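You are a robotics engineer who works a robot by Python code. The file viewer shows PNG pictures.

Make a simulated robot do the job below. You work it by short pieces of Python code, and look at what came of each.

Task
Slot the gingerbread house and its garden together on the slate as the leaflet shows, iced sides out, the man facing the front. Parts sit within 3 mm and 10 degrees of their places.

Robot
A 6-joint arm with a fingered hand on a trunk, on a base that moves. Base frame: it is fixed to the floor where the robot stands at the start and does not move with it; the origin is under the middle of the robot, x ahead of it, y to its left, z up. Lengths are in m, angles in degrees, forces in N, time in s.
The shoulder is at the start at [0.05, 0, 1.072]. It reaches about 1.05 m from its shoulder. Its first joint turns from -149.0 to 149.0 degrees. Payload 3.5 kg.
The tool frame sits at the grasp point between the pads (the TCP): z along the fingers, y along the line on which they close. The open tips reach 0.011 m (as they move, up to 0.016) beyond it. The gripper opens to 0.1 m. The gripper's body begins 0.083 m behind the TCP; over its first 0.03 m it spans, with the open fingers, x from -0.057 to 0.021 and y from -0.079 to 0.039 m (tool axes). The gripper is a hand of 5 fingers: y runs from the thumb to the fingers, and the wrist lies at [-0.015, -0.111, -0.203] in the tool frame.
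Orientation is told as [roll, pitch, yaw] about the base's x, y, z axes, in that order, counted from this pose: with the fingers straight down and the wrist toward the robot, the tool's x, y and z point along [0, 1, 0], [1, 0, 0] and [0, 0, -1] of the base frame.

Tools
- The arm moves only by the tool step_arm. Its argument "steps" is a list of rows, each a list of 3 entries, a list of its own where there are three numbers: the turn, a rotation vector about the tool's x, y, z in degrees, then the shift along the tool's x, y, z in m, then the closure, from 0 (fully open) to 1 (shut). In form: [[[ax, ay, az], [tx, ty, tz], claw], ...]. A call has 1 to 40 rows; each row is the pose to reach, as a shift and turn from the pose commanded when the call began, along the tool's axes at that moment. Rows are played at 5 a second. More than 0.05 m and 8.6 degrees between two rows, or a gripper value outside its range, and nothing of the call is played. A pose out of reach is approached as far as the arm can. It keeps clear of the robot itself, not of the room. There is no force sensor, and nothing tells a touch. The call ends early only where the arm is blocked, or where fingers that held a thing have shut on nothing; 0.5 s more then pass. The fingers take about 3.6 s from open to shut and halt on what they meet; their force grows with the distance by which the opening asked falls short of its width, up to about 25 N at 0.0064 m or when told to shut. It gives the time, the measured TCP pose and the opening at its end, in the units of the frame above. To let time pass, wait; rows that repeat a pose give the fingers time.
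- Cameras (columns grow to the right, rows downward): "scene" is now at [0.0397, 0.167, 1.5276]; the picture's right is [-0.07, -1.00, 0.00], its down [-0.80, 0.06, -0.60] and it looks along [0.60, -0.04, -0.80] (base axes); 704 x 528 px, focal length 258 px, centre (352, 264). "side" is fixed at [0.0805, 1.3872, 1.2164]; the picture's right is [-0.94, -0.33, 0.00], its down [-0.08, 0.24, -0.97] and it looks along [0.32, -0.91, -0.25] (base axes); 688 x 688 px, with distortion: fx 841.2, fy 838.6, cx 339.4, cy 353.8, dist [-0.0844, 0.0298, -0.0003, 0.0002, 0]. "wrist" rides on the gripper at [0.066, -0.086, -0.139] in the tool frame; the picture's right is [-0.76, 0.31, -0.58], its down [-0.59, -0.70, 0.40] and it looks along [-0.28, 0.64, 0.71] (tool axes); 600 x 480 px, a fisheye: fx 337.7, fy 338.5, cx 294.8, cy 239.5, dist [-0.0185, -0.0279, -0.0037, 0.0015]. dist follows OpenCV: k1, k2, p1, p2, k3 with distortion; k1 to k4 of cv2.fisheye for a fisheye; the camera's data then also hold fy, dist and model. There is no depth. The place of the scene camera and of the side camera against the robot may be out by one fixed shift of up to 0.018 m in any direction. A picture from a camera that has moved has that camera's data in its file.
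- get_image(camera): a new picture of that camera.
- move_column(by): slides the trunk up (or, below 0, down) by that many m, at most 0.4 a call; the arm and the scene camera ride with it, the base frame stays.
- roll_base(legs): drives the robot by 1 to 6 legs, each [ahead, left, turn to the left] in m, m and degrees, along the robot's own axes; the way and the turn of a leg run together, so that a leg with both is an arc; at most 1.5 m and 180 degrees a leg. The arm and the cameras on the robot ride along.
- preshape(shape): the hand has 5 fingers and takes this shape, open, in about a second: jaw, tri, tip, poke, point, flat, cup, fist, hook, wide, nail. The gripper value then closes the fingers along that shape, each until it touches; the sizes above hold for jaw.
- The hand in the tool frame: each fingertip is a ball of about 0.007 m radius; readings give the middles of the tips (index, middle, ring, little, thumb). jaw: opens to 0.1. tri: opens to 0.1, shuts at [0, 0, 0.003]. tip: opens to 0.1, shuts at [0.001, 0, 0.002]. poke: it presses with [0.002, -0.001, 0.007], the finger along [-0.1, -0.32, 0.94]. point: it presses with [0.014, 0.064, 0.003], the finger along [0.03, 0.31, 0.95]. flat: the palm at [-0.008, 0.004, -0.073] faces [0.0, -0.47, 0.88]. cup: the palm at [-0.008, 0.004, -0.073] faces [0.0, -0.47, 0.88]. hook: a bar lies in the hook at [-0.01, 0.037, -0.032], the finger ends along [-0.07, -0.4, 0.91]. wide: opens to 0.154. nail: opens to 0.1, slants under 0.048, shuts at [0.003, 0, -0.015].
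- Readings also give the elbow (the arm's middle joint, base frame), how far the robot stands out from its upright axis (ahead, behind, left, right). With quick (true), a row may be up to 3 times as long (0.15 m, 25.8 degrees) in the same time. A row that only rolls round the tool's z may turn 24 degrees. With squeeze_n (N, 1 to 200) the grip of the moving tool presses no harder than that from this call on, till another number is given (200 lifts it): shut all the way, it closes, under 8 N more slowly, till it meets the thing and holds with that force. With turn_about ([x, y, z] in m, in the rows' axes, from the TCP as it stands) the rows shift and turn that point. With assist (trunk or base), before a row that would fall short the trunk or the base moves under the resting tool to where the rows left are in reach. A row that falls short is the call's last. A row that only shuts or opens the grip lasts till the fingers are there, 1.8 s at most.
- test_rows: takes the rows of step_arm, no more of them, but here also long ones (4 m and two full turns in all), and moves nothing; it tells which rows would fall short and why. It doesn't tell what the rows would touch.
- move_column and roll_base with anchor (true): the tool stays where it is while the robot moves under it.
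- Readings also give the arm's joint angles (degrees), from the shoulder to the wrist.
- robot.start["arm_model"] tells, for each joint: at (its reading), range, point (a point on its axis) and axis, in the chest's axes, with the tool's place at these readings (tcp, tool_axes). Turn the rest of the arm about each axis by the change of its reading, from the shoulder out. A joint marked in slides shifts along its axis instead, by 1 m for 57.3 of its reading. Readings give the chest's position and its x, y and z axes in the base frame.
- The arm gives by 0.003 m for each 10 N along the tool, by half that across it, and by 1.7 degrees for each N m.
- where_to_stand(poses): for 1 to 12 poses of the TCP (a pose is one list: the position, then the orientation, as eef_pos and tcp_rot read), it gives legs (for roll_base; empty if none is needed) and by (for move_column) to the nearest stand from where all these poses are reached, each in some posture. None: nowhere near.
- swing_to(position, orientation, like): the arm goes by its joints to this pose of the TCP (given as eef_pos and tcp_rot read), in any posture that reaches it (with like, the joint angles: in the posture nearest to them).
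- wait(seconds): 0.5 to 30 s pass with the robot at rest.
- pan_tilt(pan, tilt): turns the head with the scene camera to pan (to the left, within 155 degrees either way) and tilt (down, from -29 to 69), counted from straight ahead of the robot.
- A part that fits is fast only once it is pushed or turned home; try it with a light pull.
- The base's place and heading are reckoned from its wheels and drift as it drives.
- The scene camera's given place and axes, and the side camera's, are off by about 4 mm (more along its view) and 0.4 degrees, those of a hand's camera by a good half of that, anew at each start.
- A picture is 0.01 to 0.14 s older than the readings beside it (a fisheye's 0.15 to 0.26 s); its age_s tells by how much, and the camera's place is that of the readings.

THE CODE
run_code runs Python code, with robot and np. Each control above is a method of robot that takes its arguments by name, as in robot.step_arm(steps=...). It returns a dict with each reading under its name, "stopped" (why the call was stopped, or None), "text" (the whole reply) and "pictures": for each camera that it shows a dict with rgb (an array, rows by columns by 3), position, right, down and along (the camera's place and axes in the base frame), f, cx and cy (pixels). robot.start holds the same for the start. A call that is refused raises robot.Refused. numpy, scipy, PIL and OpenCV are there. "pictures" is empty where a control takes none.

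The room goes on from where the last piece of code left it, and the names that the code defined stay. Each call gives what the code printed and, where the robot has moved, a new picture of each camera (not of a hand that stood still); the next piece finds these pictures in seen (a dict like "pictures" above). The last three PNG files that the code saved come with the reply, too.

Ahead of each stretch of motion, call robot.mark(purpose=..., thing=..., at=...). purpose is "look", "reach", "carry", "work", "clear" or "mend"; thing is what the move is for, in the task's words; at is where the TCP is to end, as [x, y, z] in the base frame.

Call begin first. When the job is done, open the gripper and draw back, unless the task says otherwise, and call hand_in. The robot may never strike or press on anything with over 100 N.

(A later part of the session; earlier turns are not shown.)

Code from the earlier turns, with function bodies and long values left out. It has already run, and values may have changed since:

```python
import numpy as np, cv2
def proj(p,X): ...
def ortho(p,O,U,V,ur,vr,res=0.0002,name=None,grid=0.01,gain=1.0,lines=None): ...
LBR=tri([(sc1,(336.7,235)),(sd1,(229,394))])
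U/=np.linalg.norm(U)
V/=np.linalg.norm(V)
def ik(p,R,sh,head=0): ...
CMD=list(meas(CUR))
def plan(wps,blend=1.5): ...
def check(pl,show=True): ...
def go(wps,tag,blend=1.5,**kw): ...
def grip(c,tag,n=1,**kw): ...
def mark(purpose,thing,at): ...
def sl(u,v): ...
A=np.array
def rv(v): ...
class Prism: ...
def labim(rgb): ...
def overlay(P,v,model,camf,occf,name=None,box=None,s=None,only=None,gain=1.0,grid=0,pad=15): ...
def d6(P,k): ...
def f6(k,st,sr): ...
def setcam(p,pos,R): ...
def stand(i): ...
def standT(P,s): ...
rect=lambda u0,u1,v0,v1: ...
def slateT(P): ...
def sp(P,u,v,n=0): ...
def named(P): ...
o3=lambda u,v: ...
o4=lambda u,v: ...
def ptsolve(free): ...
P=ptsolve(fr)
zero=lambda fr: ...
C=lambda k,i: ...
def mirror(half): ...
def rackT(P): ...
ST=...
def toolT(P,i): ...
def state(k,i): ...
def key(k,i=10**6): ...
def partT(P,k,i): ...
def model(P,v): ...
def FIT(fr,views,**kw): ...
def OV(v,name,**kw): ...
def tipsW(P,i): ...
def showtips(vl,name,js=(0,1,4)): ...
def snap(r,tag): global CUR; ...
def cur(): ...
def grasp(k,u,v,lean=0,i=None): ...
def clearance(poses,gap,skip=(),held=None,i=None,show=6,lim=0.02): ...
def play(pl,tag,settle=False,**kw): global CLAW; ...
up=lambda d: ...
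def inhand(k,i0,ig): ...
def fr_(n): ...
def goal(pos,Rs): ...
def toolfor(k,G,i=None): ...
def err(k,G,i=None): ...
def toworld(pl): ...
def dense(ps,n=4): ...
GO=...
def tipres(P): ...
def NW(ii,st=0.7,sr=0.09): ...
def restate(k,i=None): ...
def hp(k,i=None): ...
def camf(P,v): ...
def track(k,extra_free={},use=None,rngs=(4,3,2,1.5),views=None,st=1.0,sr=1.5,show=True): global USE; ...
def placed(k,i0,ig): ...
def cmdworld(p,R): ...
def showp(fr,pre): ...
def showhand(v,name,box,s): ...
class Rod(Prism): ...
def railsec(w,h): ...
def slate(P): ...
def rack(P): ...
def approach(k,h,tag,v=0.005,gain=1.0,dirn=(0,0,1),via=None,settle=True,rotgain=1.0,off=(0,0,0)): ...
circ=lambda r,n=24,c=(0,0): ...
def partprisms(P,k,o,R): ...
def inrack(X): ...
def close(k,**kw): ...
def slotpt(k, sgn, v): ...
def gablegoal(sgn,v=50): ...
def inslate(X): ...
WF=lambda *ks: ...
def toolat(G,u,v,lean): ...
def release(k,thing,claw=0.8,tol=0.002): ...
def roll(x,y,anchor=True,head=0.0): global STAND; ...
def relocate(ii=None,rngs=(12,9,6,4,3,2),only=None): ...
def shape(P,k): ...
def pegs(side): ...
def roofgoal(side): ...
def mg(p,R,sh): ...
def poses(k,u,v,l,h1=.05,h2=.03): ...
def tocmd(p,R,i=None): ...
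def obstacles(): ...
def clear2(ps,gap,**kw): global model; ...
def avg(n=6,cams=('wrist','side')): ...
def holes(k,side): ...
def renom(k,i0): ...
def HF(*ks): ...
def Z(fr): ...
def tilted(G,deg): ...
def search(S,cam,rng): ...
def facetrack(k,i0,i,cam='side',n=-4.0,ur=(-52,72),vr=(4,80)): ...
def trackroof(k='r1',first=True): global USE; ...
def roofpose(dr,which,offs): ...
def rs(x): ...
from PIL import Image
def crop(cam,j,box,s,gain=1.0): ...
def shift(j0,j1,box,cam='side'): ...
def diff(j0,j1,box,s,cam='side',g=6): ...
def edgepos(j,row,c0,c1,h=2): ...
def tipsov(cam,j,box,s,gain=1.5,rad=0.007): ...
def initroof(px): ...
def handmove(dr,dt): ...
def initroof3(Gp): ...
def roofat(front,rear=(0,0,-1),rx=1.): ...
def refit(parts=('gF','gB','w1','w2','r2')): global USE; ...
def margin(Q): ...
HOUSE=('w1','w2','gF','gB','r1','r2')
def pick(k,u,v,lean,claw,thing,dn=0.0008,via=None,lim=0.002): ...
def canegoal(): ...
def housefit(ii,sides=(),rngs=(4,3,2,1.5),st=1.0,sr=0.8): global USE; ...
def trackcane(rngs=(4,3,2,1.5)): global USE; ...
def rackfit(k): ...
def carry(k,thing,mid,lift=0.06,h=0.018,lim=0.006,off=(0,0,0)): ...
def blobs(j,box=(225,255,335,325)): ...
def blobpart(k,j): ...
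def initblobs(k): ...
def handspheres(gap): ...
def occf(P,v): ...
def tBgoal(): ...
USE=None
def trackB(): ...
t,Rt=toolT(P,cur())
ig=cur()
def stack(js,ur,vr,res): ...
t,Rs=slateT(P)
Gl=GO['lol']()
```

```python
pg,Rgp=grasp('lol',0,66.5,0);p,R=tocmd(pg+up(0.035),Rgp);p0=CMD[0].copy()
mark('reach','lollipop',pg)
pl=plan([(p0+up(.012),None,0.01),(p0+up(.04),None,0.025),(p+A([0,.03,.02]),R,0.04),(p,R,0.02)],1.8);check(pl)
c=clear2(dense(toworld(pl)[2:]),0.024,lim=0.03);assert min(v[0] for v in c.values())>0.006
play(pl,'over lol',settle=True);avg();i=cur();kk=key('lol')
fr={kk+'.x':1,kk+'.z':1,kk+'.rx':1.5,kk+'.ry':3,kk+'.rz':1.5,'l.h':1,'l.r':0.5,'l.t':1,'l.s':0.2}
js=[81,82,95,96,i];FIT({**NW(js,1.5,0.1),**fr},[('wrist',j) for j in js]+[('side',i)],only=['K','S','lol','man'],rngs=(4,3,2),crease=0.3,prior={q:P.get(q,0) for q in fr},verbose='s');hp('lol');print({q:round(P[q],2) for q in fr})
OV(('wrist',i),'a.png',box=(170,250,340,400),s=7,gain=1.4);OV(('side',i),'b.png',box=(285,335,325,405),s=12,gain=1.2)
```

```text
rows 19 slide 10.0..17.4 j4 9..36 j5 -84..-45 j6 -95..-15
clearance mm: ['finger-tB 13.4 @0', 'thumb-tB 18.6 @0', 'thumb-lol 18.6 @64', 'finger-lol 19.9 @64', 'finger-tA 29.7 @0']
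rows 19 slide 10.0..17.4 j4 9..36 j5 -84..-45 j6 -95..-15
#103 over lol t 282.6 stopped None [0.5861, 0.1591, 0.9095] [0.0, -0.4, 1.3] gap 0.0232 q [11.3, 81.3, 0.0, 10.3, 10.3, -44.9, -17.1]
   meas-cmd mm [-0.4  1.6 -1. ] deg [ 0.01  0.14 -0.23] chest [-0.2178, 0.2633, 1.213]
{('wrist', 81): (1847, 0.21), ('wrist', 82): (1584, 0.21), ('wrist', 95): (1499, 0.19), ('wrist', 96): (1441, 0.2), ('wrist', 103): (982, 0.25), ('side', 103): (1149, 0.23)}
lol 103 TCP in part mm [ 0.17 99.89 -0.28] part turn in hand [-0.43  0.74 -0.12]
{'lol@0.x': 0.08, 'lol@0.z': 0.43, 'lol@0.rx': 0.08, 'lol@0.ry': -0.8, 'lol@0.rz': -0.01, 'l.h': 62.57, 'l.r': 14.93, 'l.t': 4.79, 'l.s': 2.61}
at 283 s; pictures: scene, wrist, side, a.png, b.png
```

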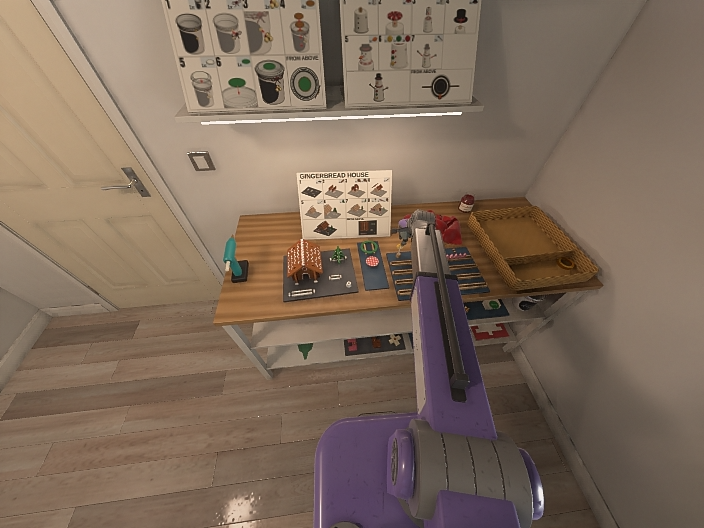

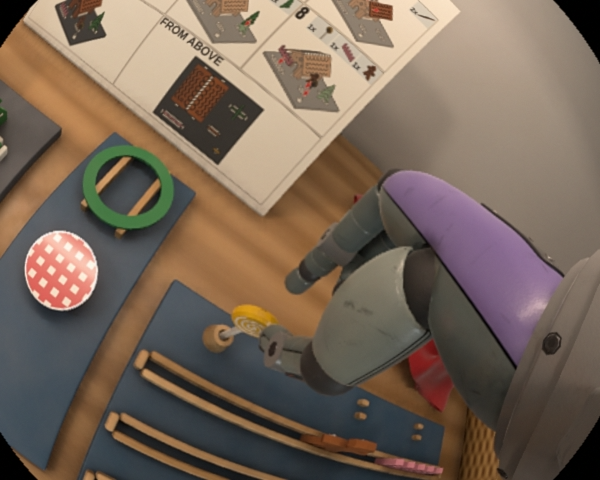

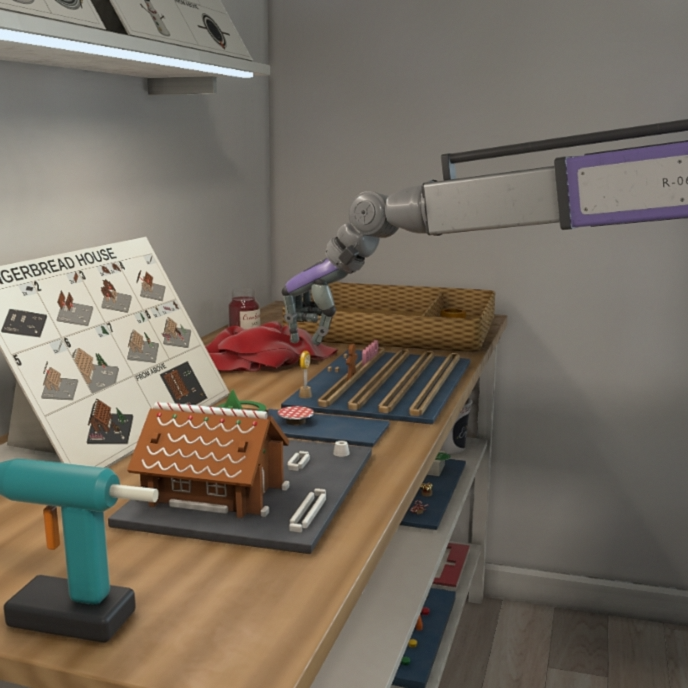

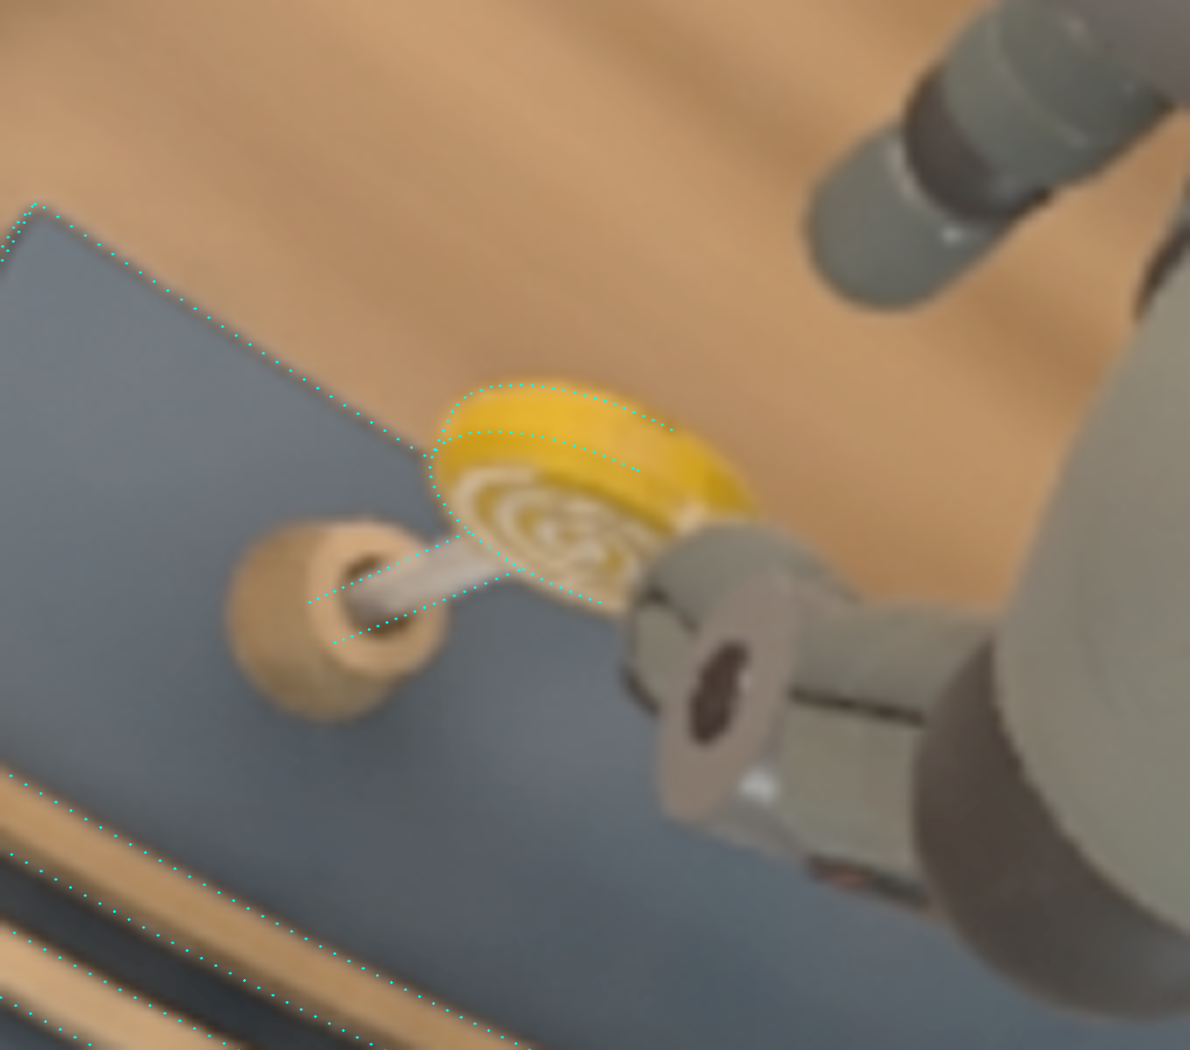

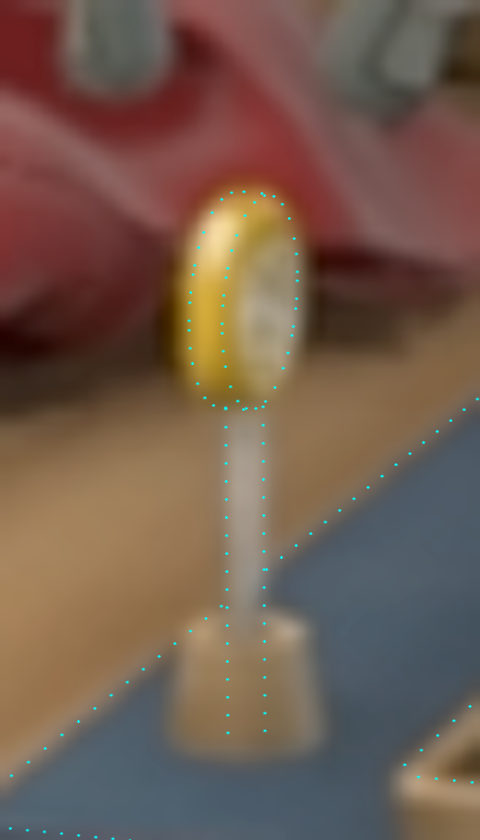

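```python
pick('lol',0.4,66.0,0,0.78,'lollipop',dn=-0.0015,via=up(.015))
o,R=partT(P,'lol',cur());e=R.T@(toolT(P,cur())[0]-o)*1000;assert abs(e[2]-1.5)<1.6 and abs(e[0])<2.5,e
r=grip(1.0,'grip lol',n=3,squeeze_n=8,settle=True);ig=cur();avg()
FIT(NW([ig],2,0.1),[('wrist',ig)],rngs=(5,3,2),crease=0.3,verbose='s',only=['K','man','fence','S']);inhand('lol',ig,ig)
kk=key('lol');FIT({kk+'.x':.5,kk+'.y':.5,kk+'.z':.5,kk+'.rx':2,kk+'.ry':2,kk+'.rz':2},[('wrist',ig),('side',ig)],only=['lol'],rngs=(5,3,2),crease=0.5);hp('lol')
OV(('wrist',ig),'a.png',box=(170,250,340,400),s=7,gain=1.4);OV(('side',ig),'b.png',box=(285,335,325,405),s=12,gain=1.2)
```

```text
clearance mm: ['finger-lol 6.3 @12', 'thumb-lol 8.3 @4', 'rest-lol 9.1 @12']
rows 4 slide 10.4..10.7 j4 11..12 j5 -45..-43 j6 -19..-18
#104 at lol t 284.3 stopped None [0.584, 0.1587, 0.8771] [-0.2, 0.2, 2.0] gap 0.0232 q [11.5, 78.6, 0.0, 10.7, 11.4, -42.9, -18.9]
   meas-cmd mm [-0.8  1.5  0.4] deg [-0.32  0.3  -0.27] chest [-0.2178, 0.2633, 1.213]
{('wrist', 104): (1131, 0.26)}
lol 104 TCP in part mm [ 0.84 66.58  1.92] part turn in hand [ 0.17  0.04 -0.1 ]
rows 3 slide 10.7..10.7 j4 12..12 j5 -43..-43 j6 -19..-19
#105 grip lol t 288.0 stopped None [0.584, 0.1587, 0.8771] [-0.2, 0.2, 2.0] gap 0.006 q [11.5, 78.6, 0.0, 10.7, 11.3, -42.9, -18.9]
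   meas-cmd mm [-0.8  1.5  0.4] deg [-0.32  0.3  -0.27] chest [-0.2178, 0.2633, 1.213]
   tips [[0.0007, 0.0118, 0.0035], [-0.0097, -0.0118, -0.04], [-0.0229, -0.019, -0.0534], [-0.0323, -0.0171, -0.0631], [0.0006, -0.006, 0.0034]]
{('wrist', 105): (1047, 0.25)}
{('wrist', 105): (87, 0.26), ('side', 105): (48, 0.32)}
lol@105.x=-0.44(0.29)  lol@105.y=0.09(0.29)  lol@105.z=-0.32(0.31)  lol@105.rx=-0.99(0.32)  lol@105.ry=0.30(0.73)  lol@105.rz=0.07(0.32)
lol 105 TCP in part mm [ 1.29 66.45  3.35] part turn in hand [-0.78  0.34 -0.05]
at 288 s; pictures: scene, wrist, side, a.png, b.png
```

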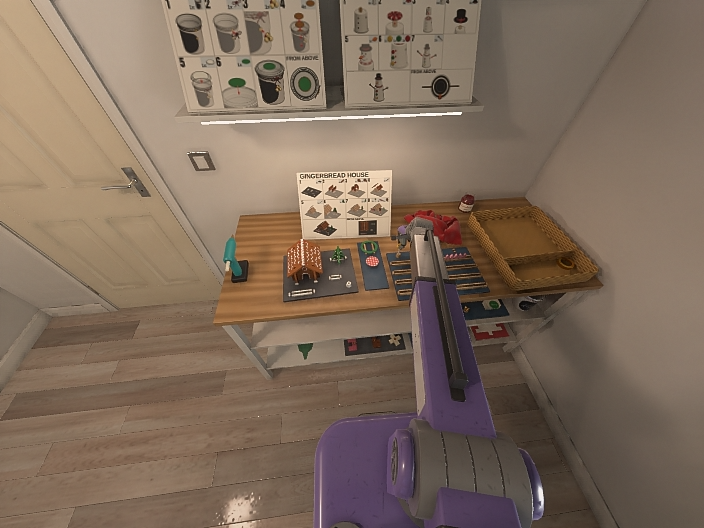

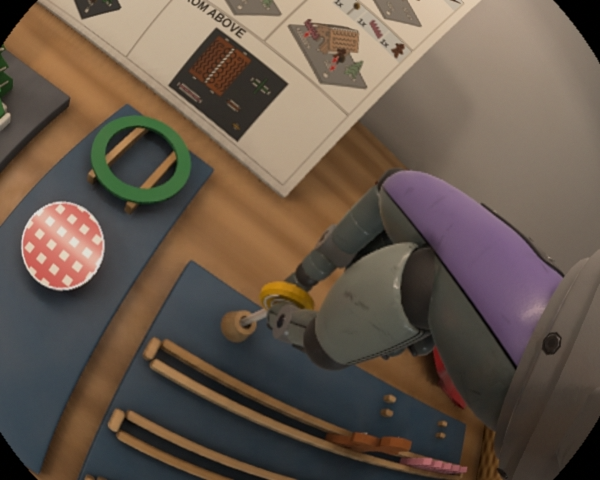

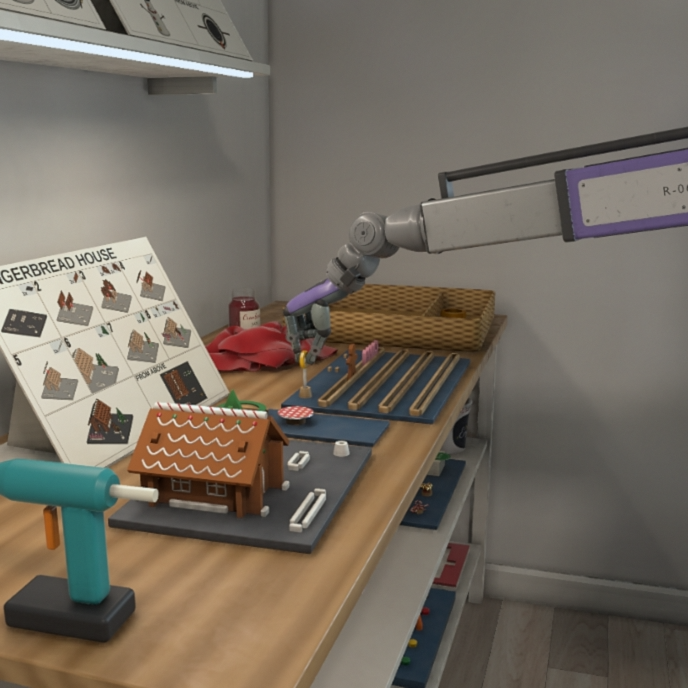

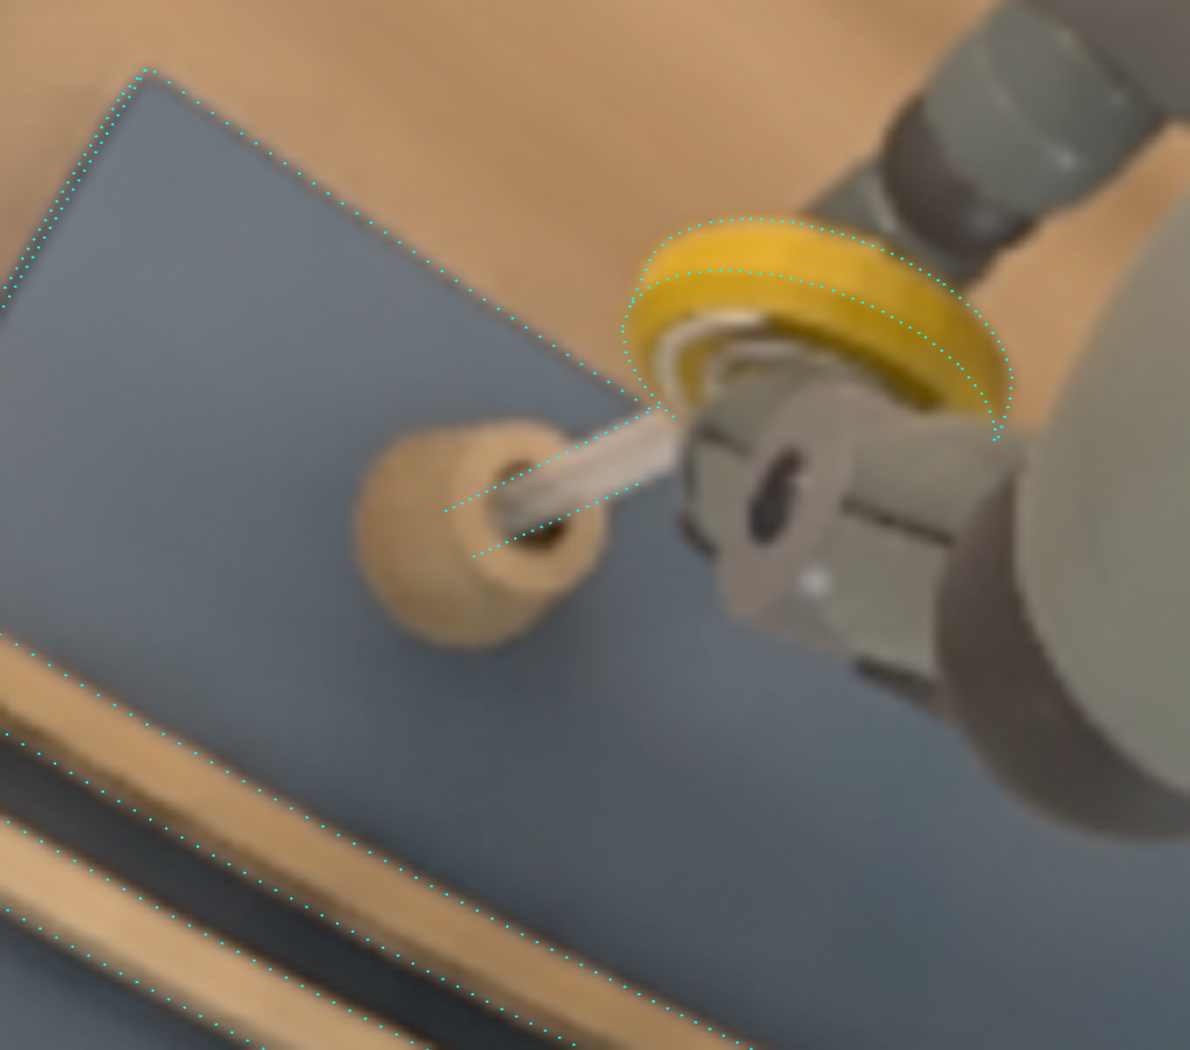

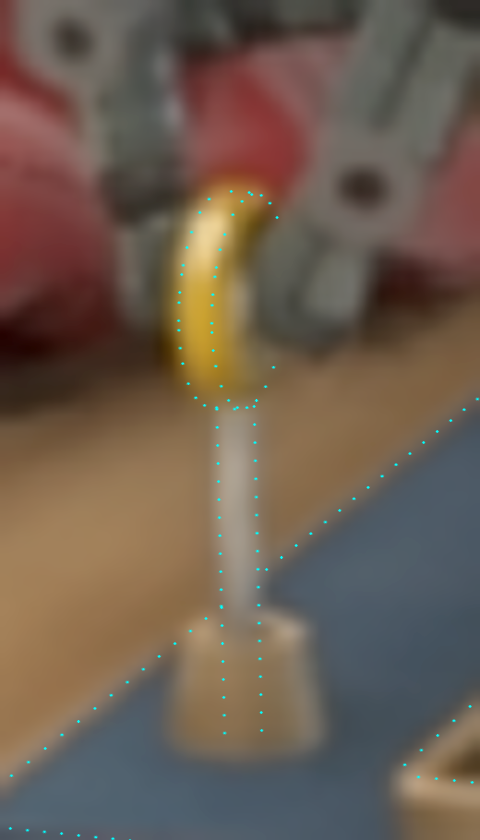

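```python
k='lol';G=GO[k]();pw,Rw=toolfor(k,G);p,R=tocmd(pw,Rw);mark('carry','lollipop',pw);p0=CMD[0].copy()
pl=plan([(p0+up(.022),None,0.006),(p0+up(.05),None,0.02),(p+up(.05)+A([.004,-.006,0]),R,0.04),(p+up(.024),R,0.013)],1.8);assert check(pl)
c=clear2(dense(toworld(pl)[4:]),0.006,held=k,lim=0.03);assert min(v[0] for v in c.values())>0.006
play(pl,'lol over cone',settle=True);avg();i=cur()
FIT(NW([i],2,0.12),[('wrist',i)],only=['S','tA','tB']+list(HOUSE),rngs=(6,4,3,2),crease=0.3)
OV(('wrist',i),'a.png',box=(190,260,330,380),s=8,gain=1.2);OV(('side',i),'b.png',box=(315,360,370,465),s=10,gain=1.2)
```

```text
rows 16 slide 1.8..10.7 j4 -5..12 j5 -46..-40 j6 -19..9
clearance mm: ['part-cone 8.3 @44', 'part-S 24.3 @44', 'part-mat 28.7 @14', 'part-K 29.9 @0']
rows 16 slide 1.8..10.7 j4 -5..12 j5 -46..-40 j6 -19..9
#106 lol over cone t 292.3 stopped None [0.4345, 0.3878, 0.9023] [0.1, -1.1, 5.4] gap 0.0038 q [-10.7, 77.6, 0.0, 1.8, -5.3, -39.7, 8.6]
   meas-cmd mm [-1.7  1.6 -0.3] deg [-0.04 -0.07 -0.14] chest [-0.2184, 0.2637, 1.2136]
{('wrist', 106): (1384, 0.24)}
nw106.x=-1.02(0.11)  nw106.y=0.21(0.16)  nw106.z=0.47(0.12)  nw106.rx=0.08(0.03)  nw106.ry=0.07(0.03)  nw106.rz=0.08(0.02)
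at 292 s; pictures: scene, wrist, side, a.png, b.png
```

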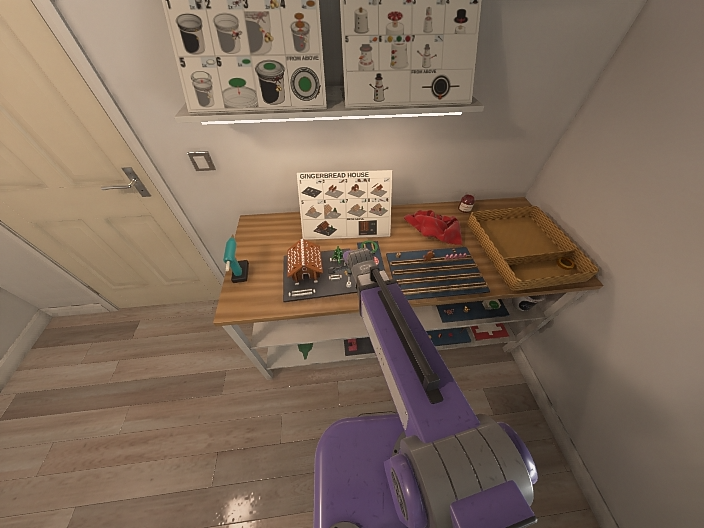

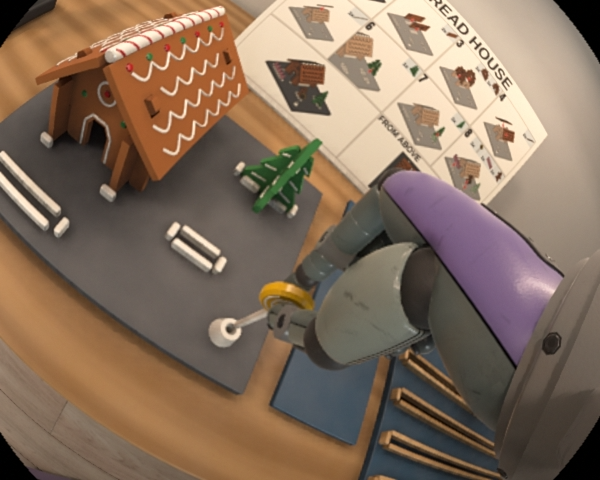

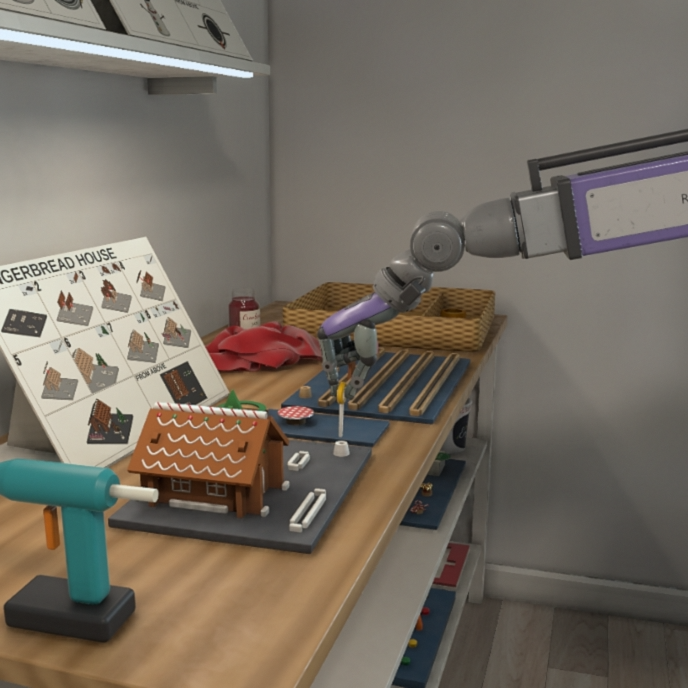

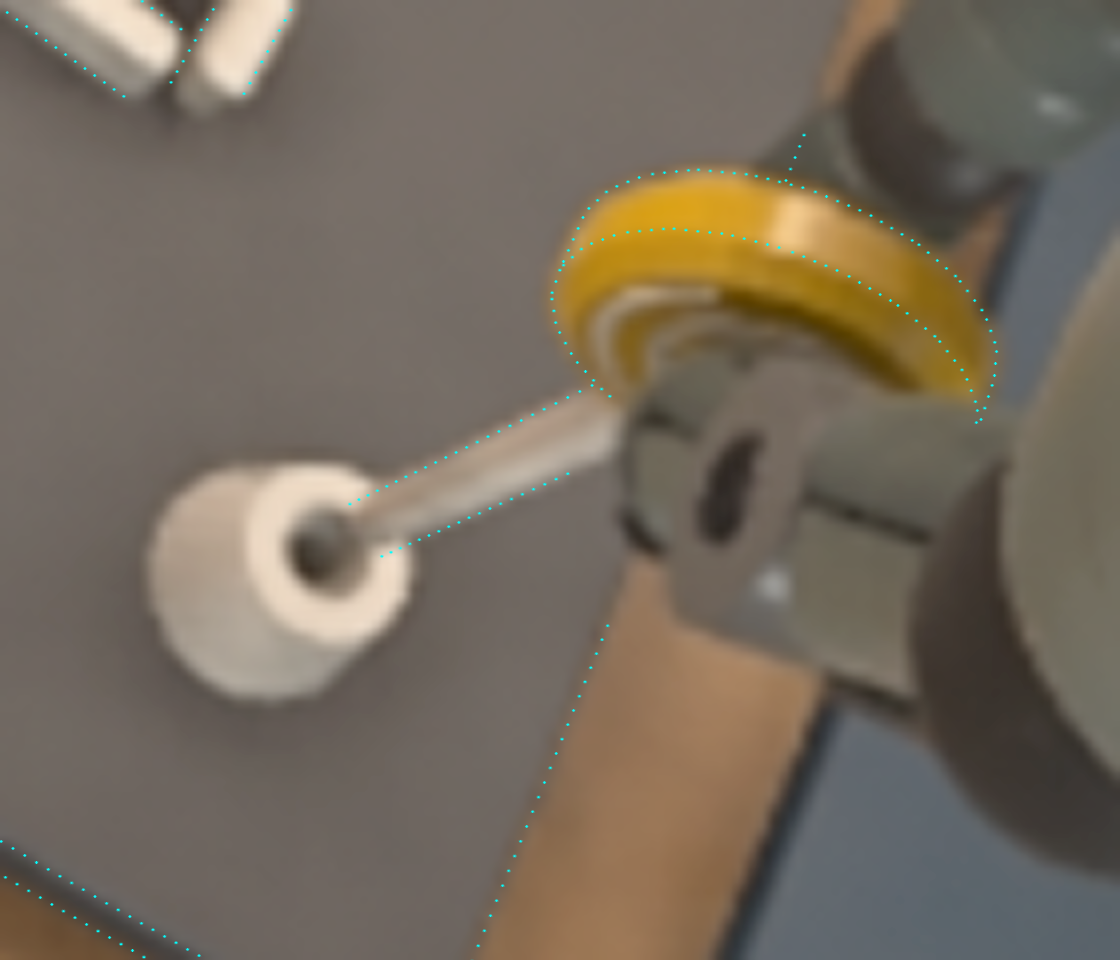

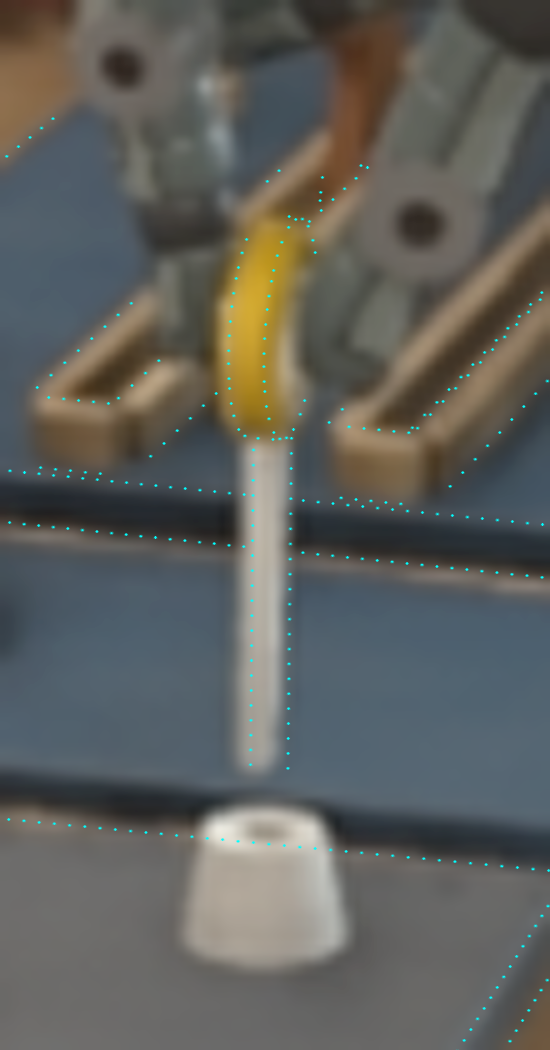

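```python
def tracklol():
    global USE
    i=cur()
    if state('lol',i)[1]=='hand': restate('lol')
    kk=key('lol');USE=['S','lol','tA','tB']+list(HOUSE)
    try:
        FIT(NW([i],2,0.12),[('wrist',i)],only=['S','tA','tB']+list(HOUSE),rngs=(6,4,3,2),crease=0.3,verbose=False)
        FIT({kk+'.x':1.5,kk+'.y':.7,kk+'.z':1.5,kk+'.rx':2,kk+'.ry':2,kk+'.rz':2},[('wrist',i),('side',i)],only=['lol'],rngs=(4,3,2),crease=0.5,verbose='s')
    finally: USE=None
    hp('lol');err('lol',GO['lol']());o,R=partT(P,'lol',i)
    for cam,box,s,nm in(('wrist',(195,275,315,360),10,'a.png'),('side',(320,405,362,462),18,'b.png')):
        im=crop(cam,i,box,s,1.1).copy();c=camf(P,(cam,i));a=np.linspace(0,2*np.pi,30)
        X=[sp(P,P['L.u']+rr*np.cos(q),P['L.v']+rr*np.sin(q),h) for q in a for rr,h in((4.4,16),(8.3,16),(11,0))];Y=[o+R@A([2.6*np.cos(q),v,2.6*np.sin(q)])/1000 for q in a[::2] for v in(0,15,30)]
        for Z,col in((X,(0,255,255)),(Y,(255,0,0))):
            for u in proj(c,A(Z)): cv2.circle(im,(int((u[0]-box[0]+.5)*s),int((u[1]-box[1]+.5)*s)),2,col,-1)
        Image.fromarray(im).save(nm)
tracklol()
```

```text
{('wrist', 106): (92, 0.2), ('side', 106): (51, 0.33)}
lol 106 TCP in part mm [ 0.71 67.45  4.19] part turn in hand [-0.19  2.05  0.11]
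lol off (along,up,normal) mm [-0.27 23.49 -0.49] deg [ 0.88  2.01 -0.06]
at 292 s; pictures: a.png, b.png
```

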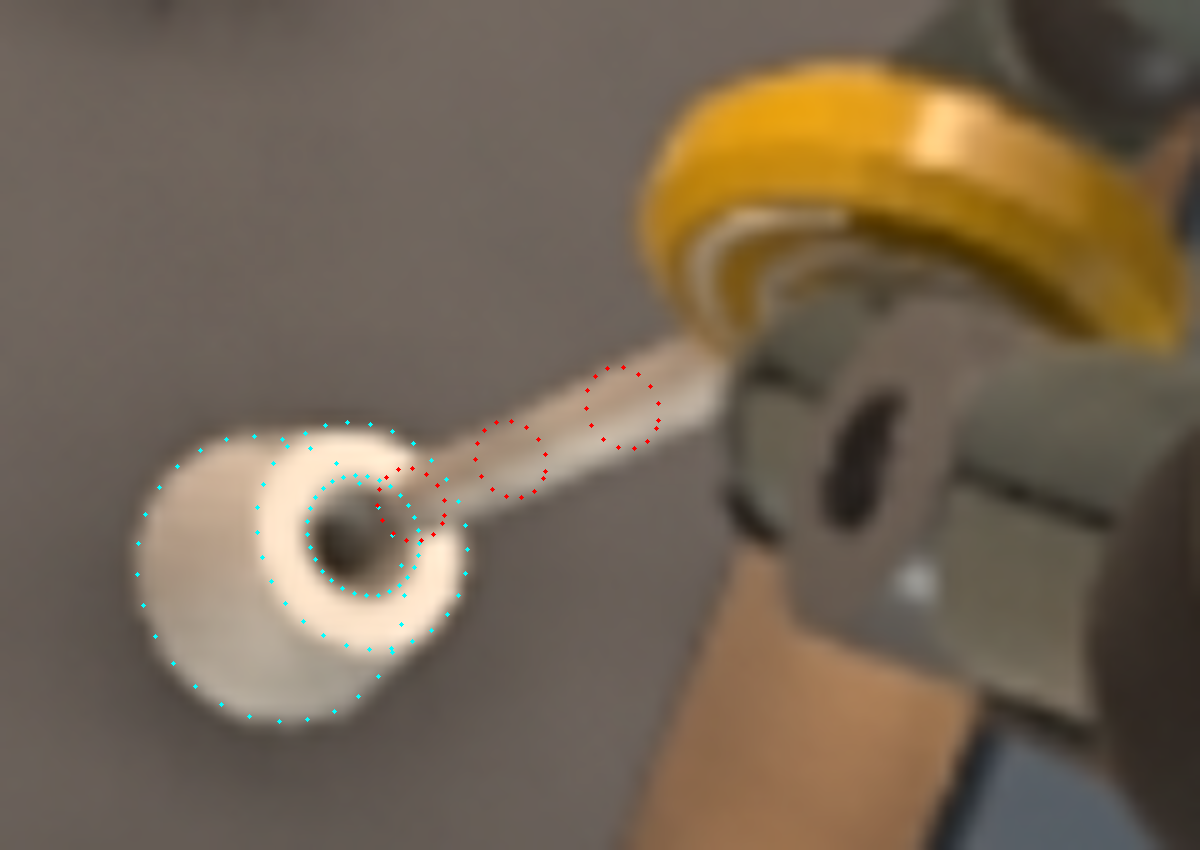

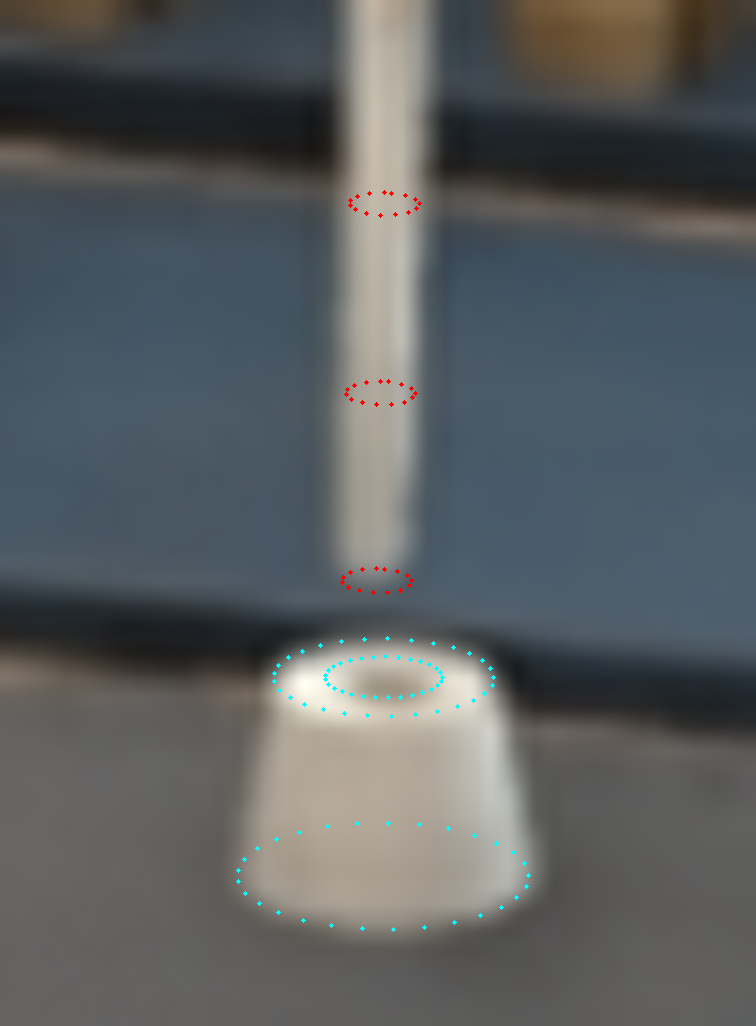

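```python
approach('lol',0.0115,'lol entering',v=0.003,via=0.020,gain=1.0,off=(0,0,0.3));avg();tracklol()
```

```text
rows 6 slide 1.9..2.2 j4 -8..-6 j5 -41..-40 j6 10..12
#107 lol entering t 294.2 stopped None [0.4358, 0.3878, 0.8929] [0.2, -0.3, 3.8] gap 0.0033 q [-11.0, 76.8, 0.0, 2.1, -7.2, -39.9, 11.9]
   meas-cmd mm [-0.6  1.6  2.2] deg [ 0.13 -0.14  0.28] chest [-0.2187, 0.2636, 1.2136]
{('wrist', 107): (90, 0.22), ('side', 107): (52, 0.25)}
lol 107 TCP in part mm [ 0.91 67.62  3.84] part turn in hand [ 1.34  0.61 -0.35]
lol off (along,up,normal) mm [-0.91 13.7  -2.16] deg [ 1.65 -1.26 -0.54]
at 294 s; pictures: scene, wrist, side, a.png, b.png
```

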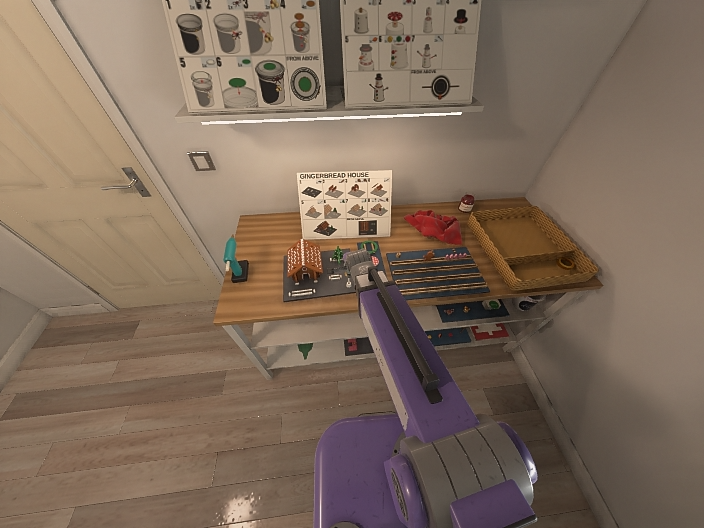

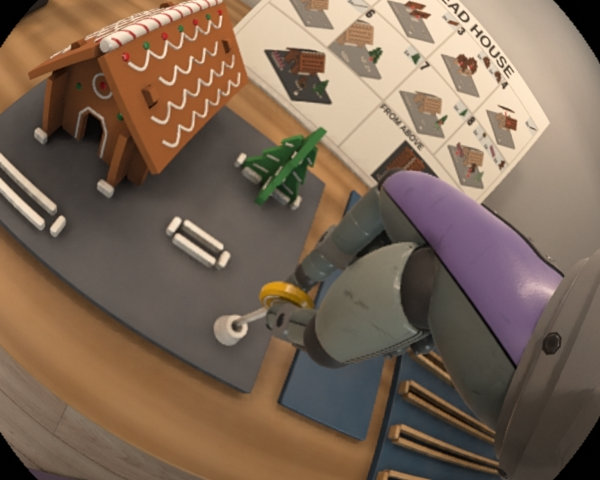

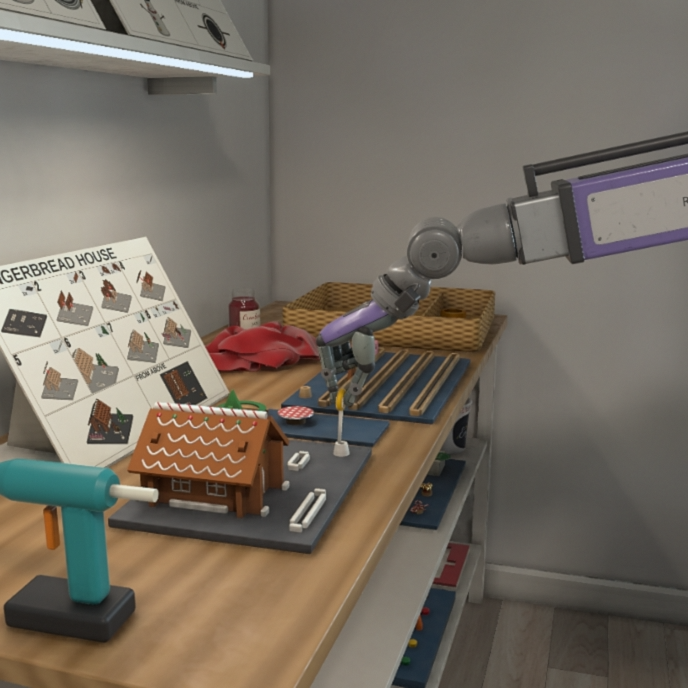

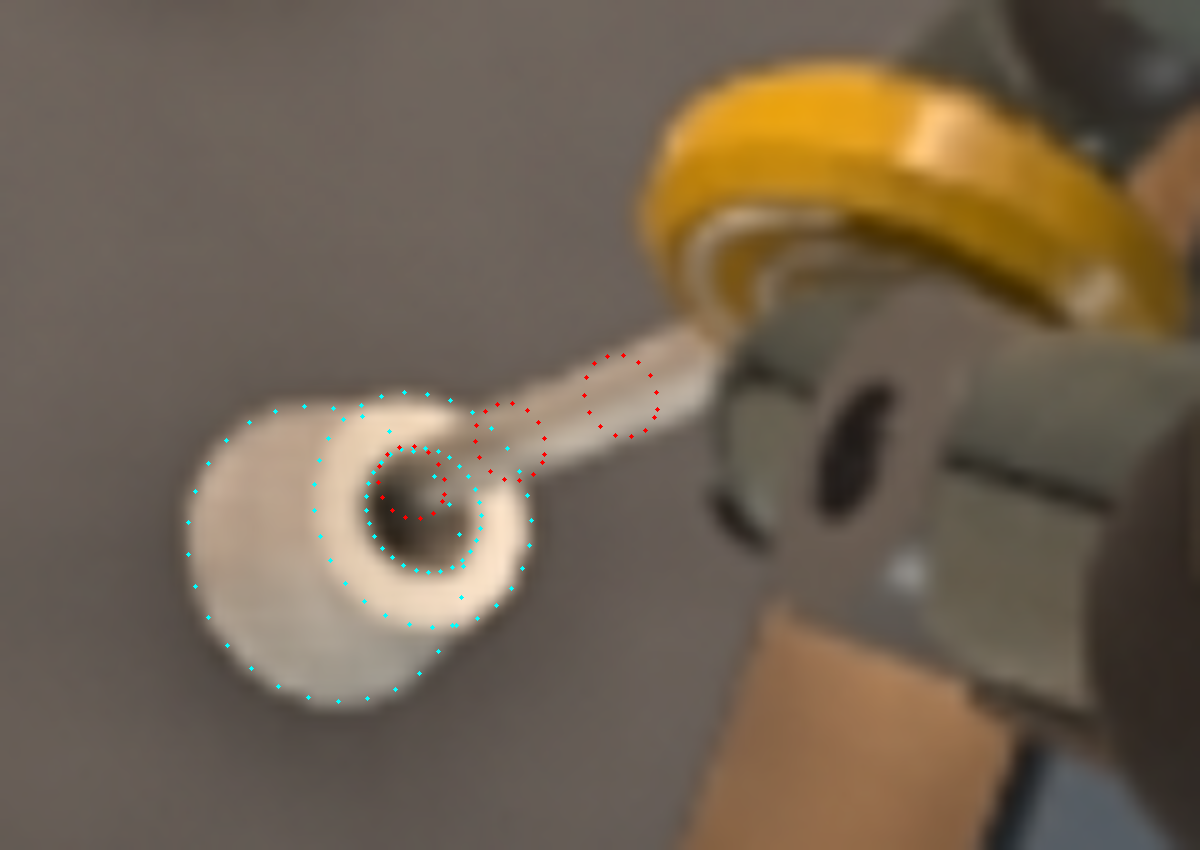

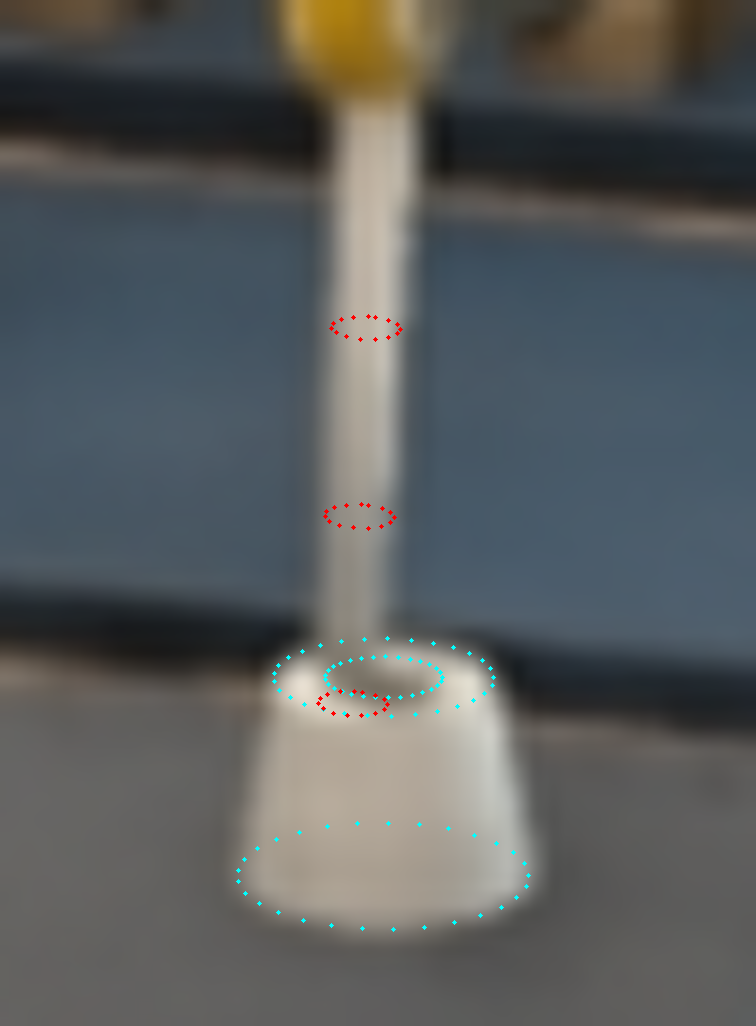

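```python
G=GO['lol']();d=G[1]@A([0.0008,0,0.0018])
go([(CMD[0]+up(.003),None,0.002),(CMD[0]+up(.003)+d,None,0.0015)],'lol centred',blend=1.0,settle=True);avg();tracklol()
```

```text
rows 4 slide 2.1..2.2 j4 -8..-7 j5 -40..-40 j6 12..12
#108 lol centred t 295.8 stopped None [0.4335, 0.3863, 0.8929] [0.2, -0.3, 3.7] gap 0.0033 q [-10.9, 76.9, 0.0, 2.0, -7.1, -40.0, 11.7]
   meas-cmd mm [-1.2  1.1 -0.8] deg [ 0.13 -0.14  0.18] chest [-0.2183, 0.2637, 1.2136]
{('wrist', 108): (88, 0.19), ('side', 108): (50, 0.33)}
lol 108 TCP in part mm [ 0.92 68.03  3.56] part turn in hand [ 2.22  0.53 -0.77]
lol off (along,up,normal) mm [-0.19 14.36 -1.31] deg [ 2.48 -1.36 -0.94]
at 296 s; pictures: scene, wrist, side, a.png, b.png
```

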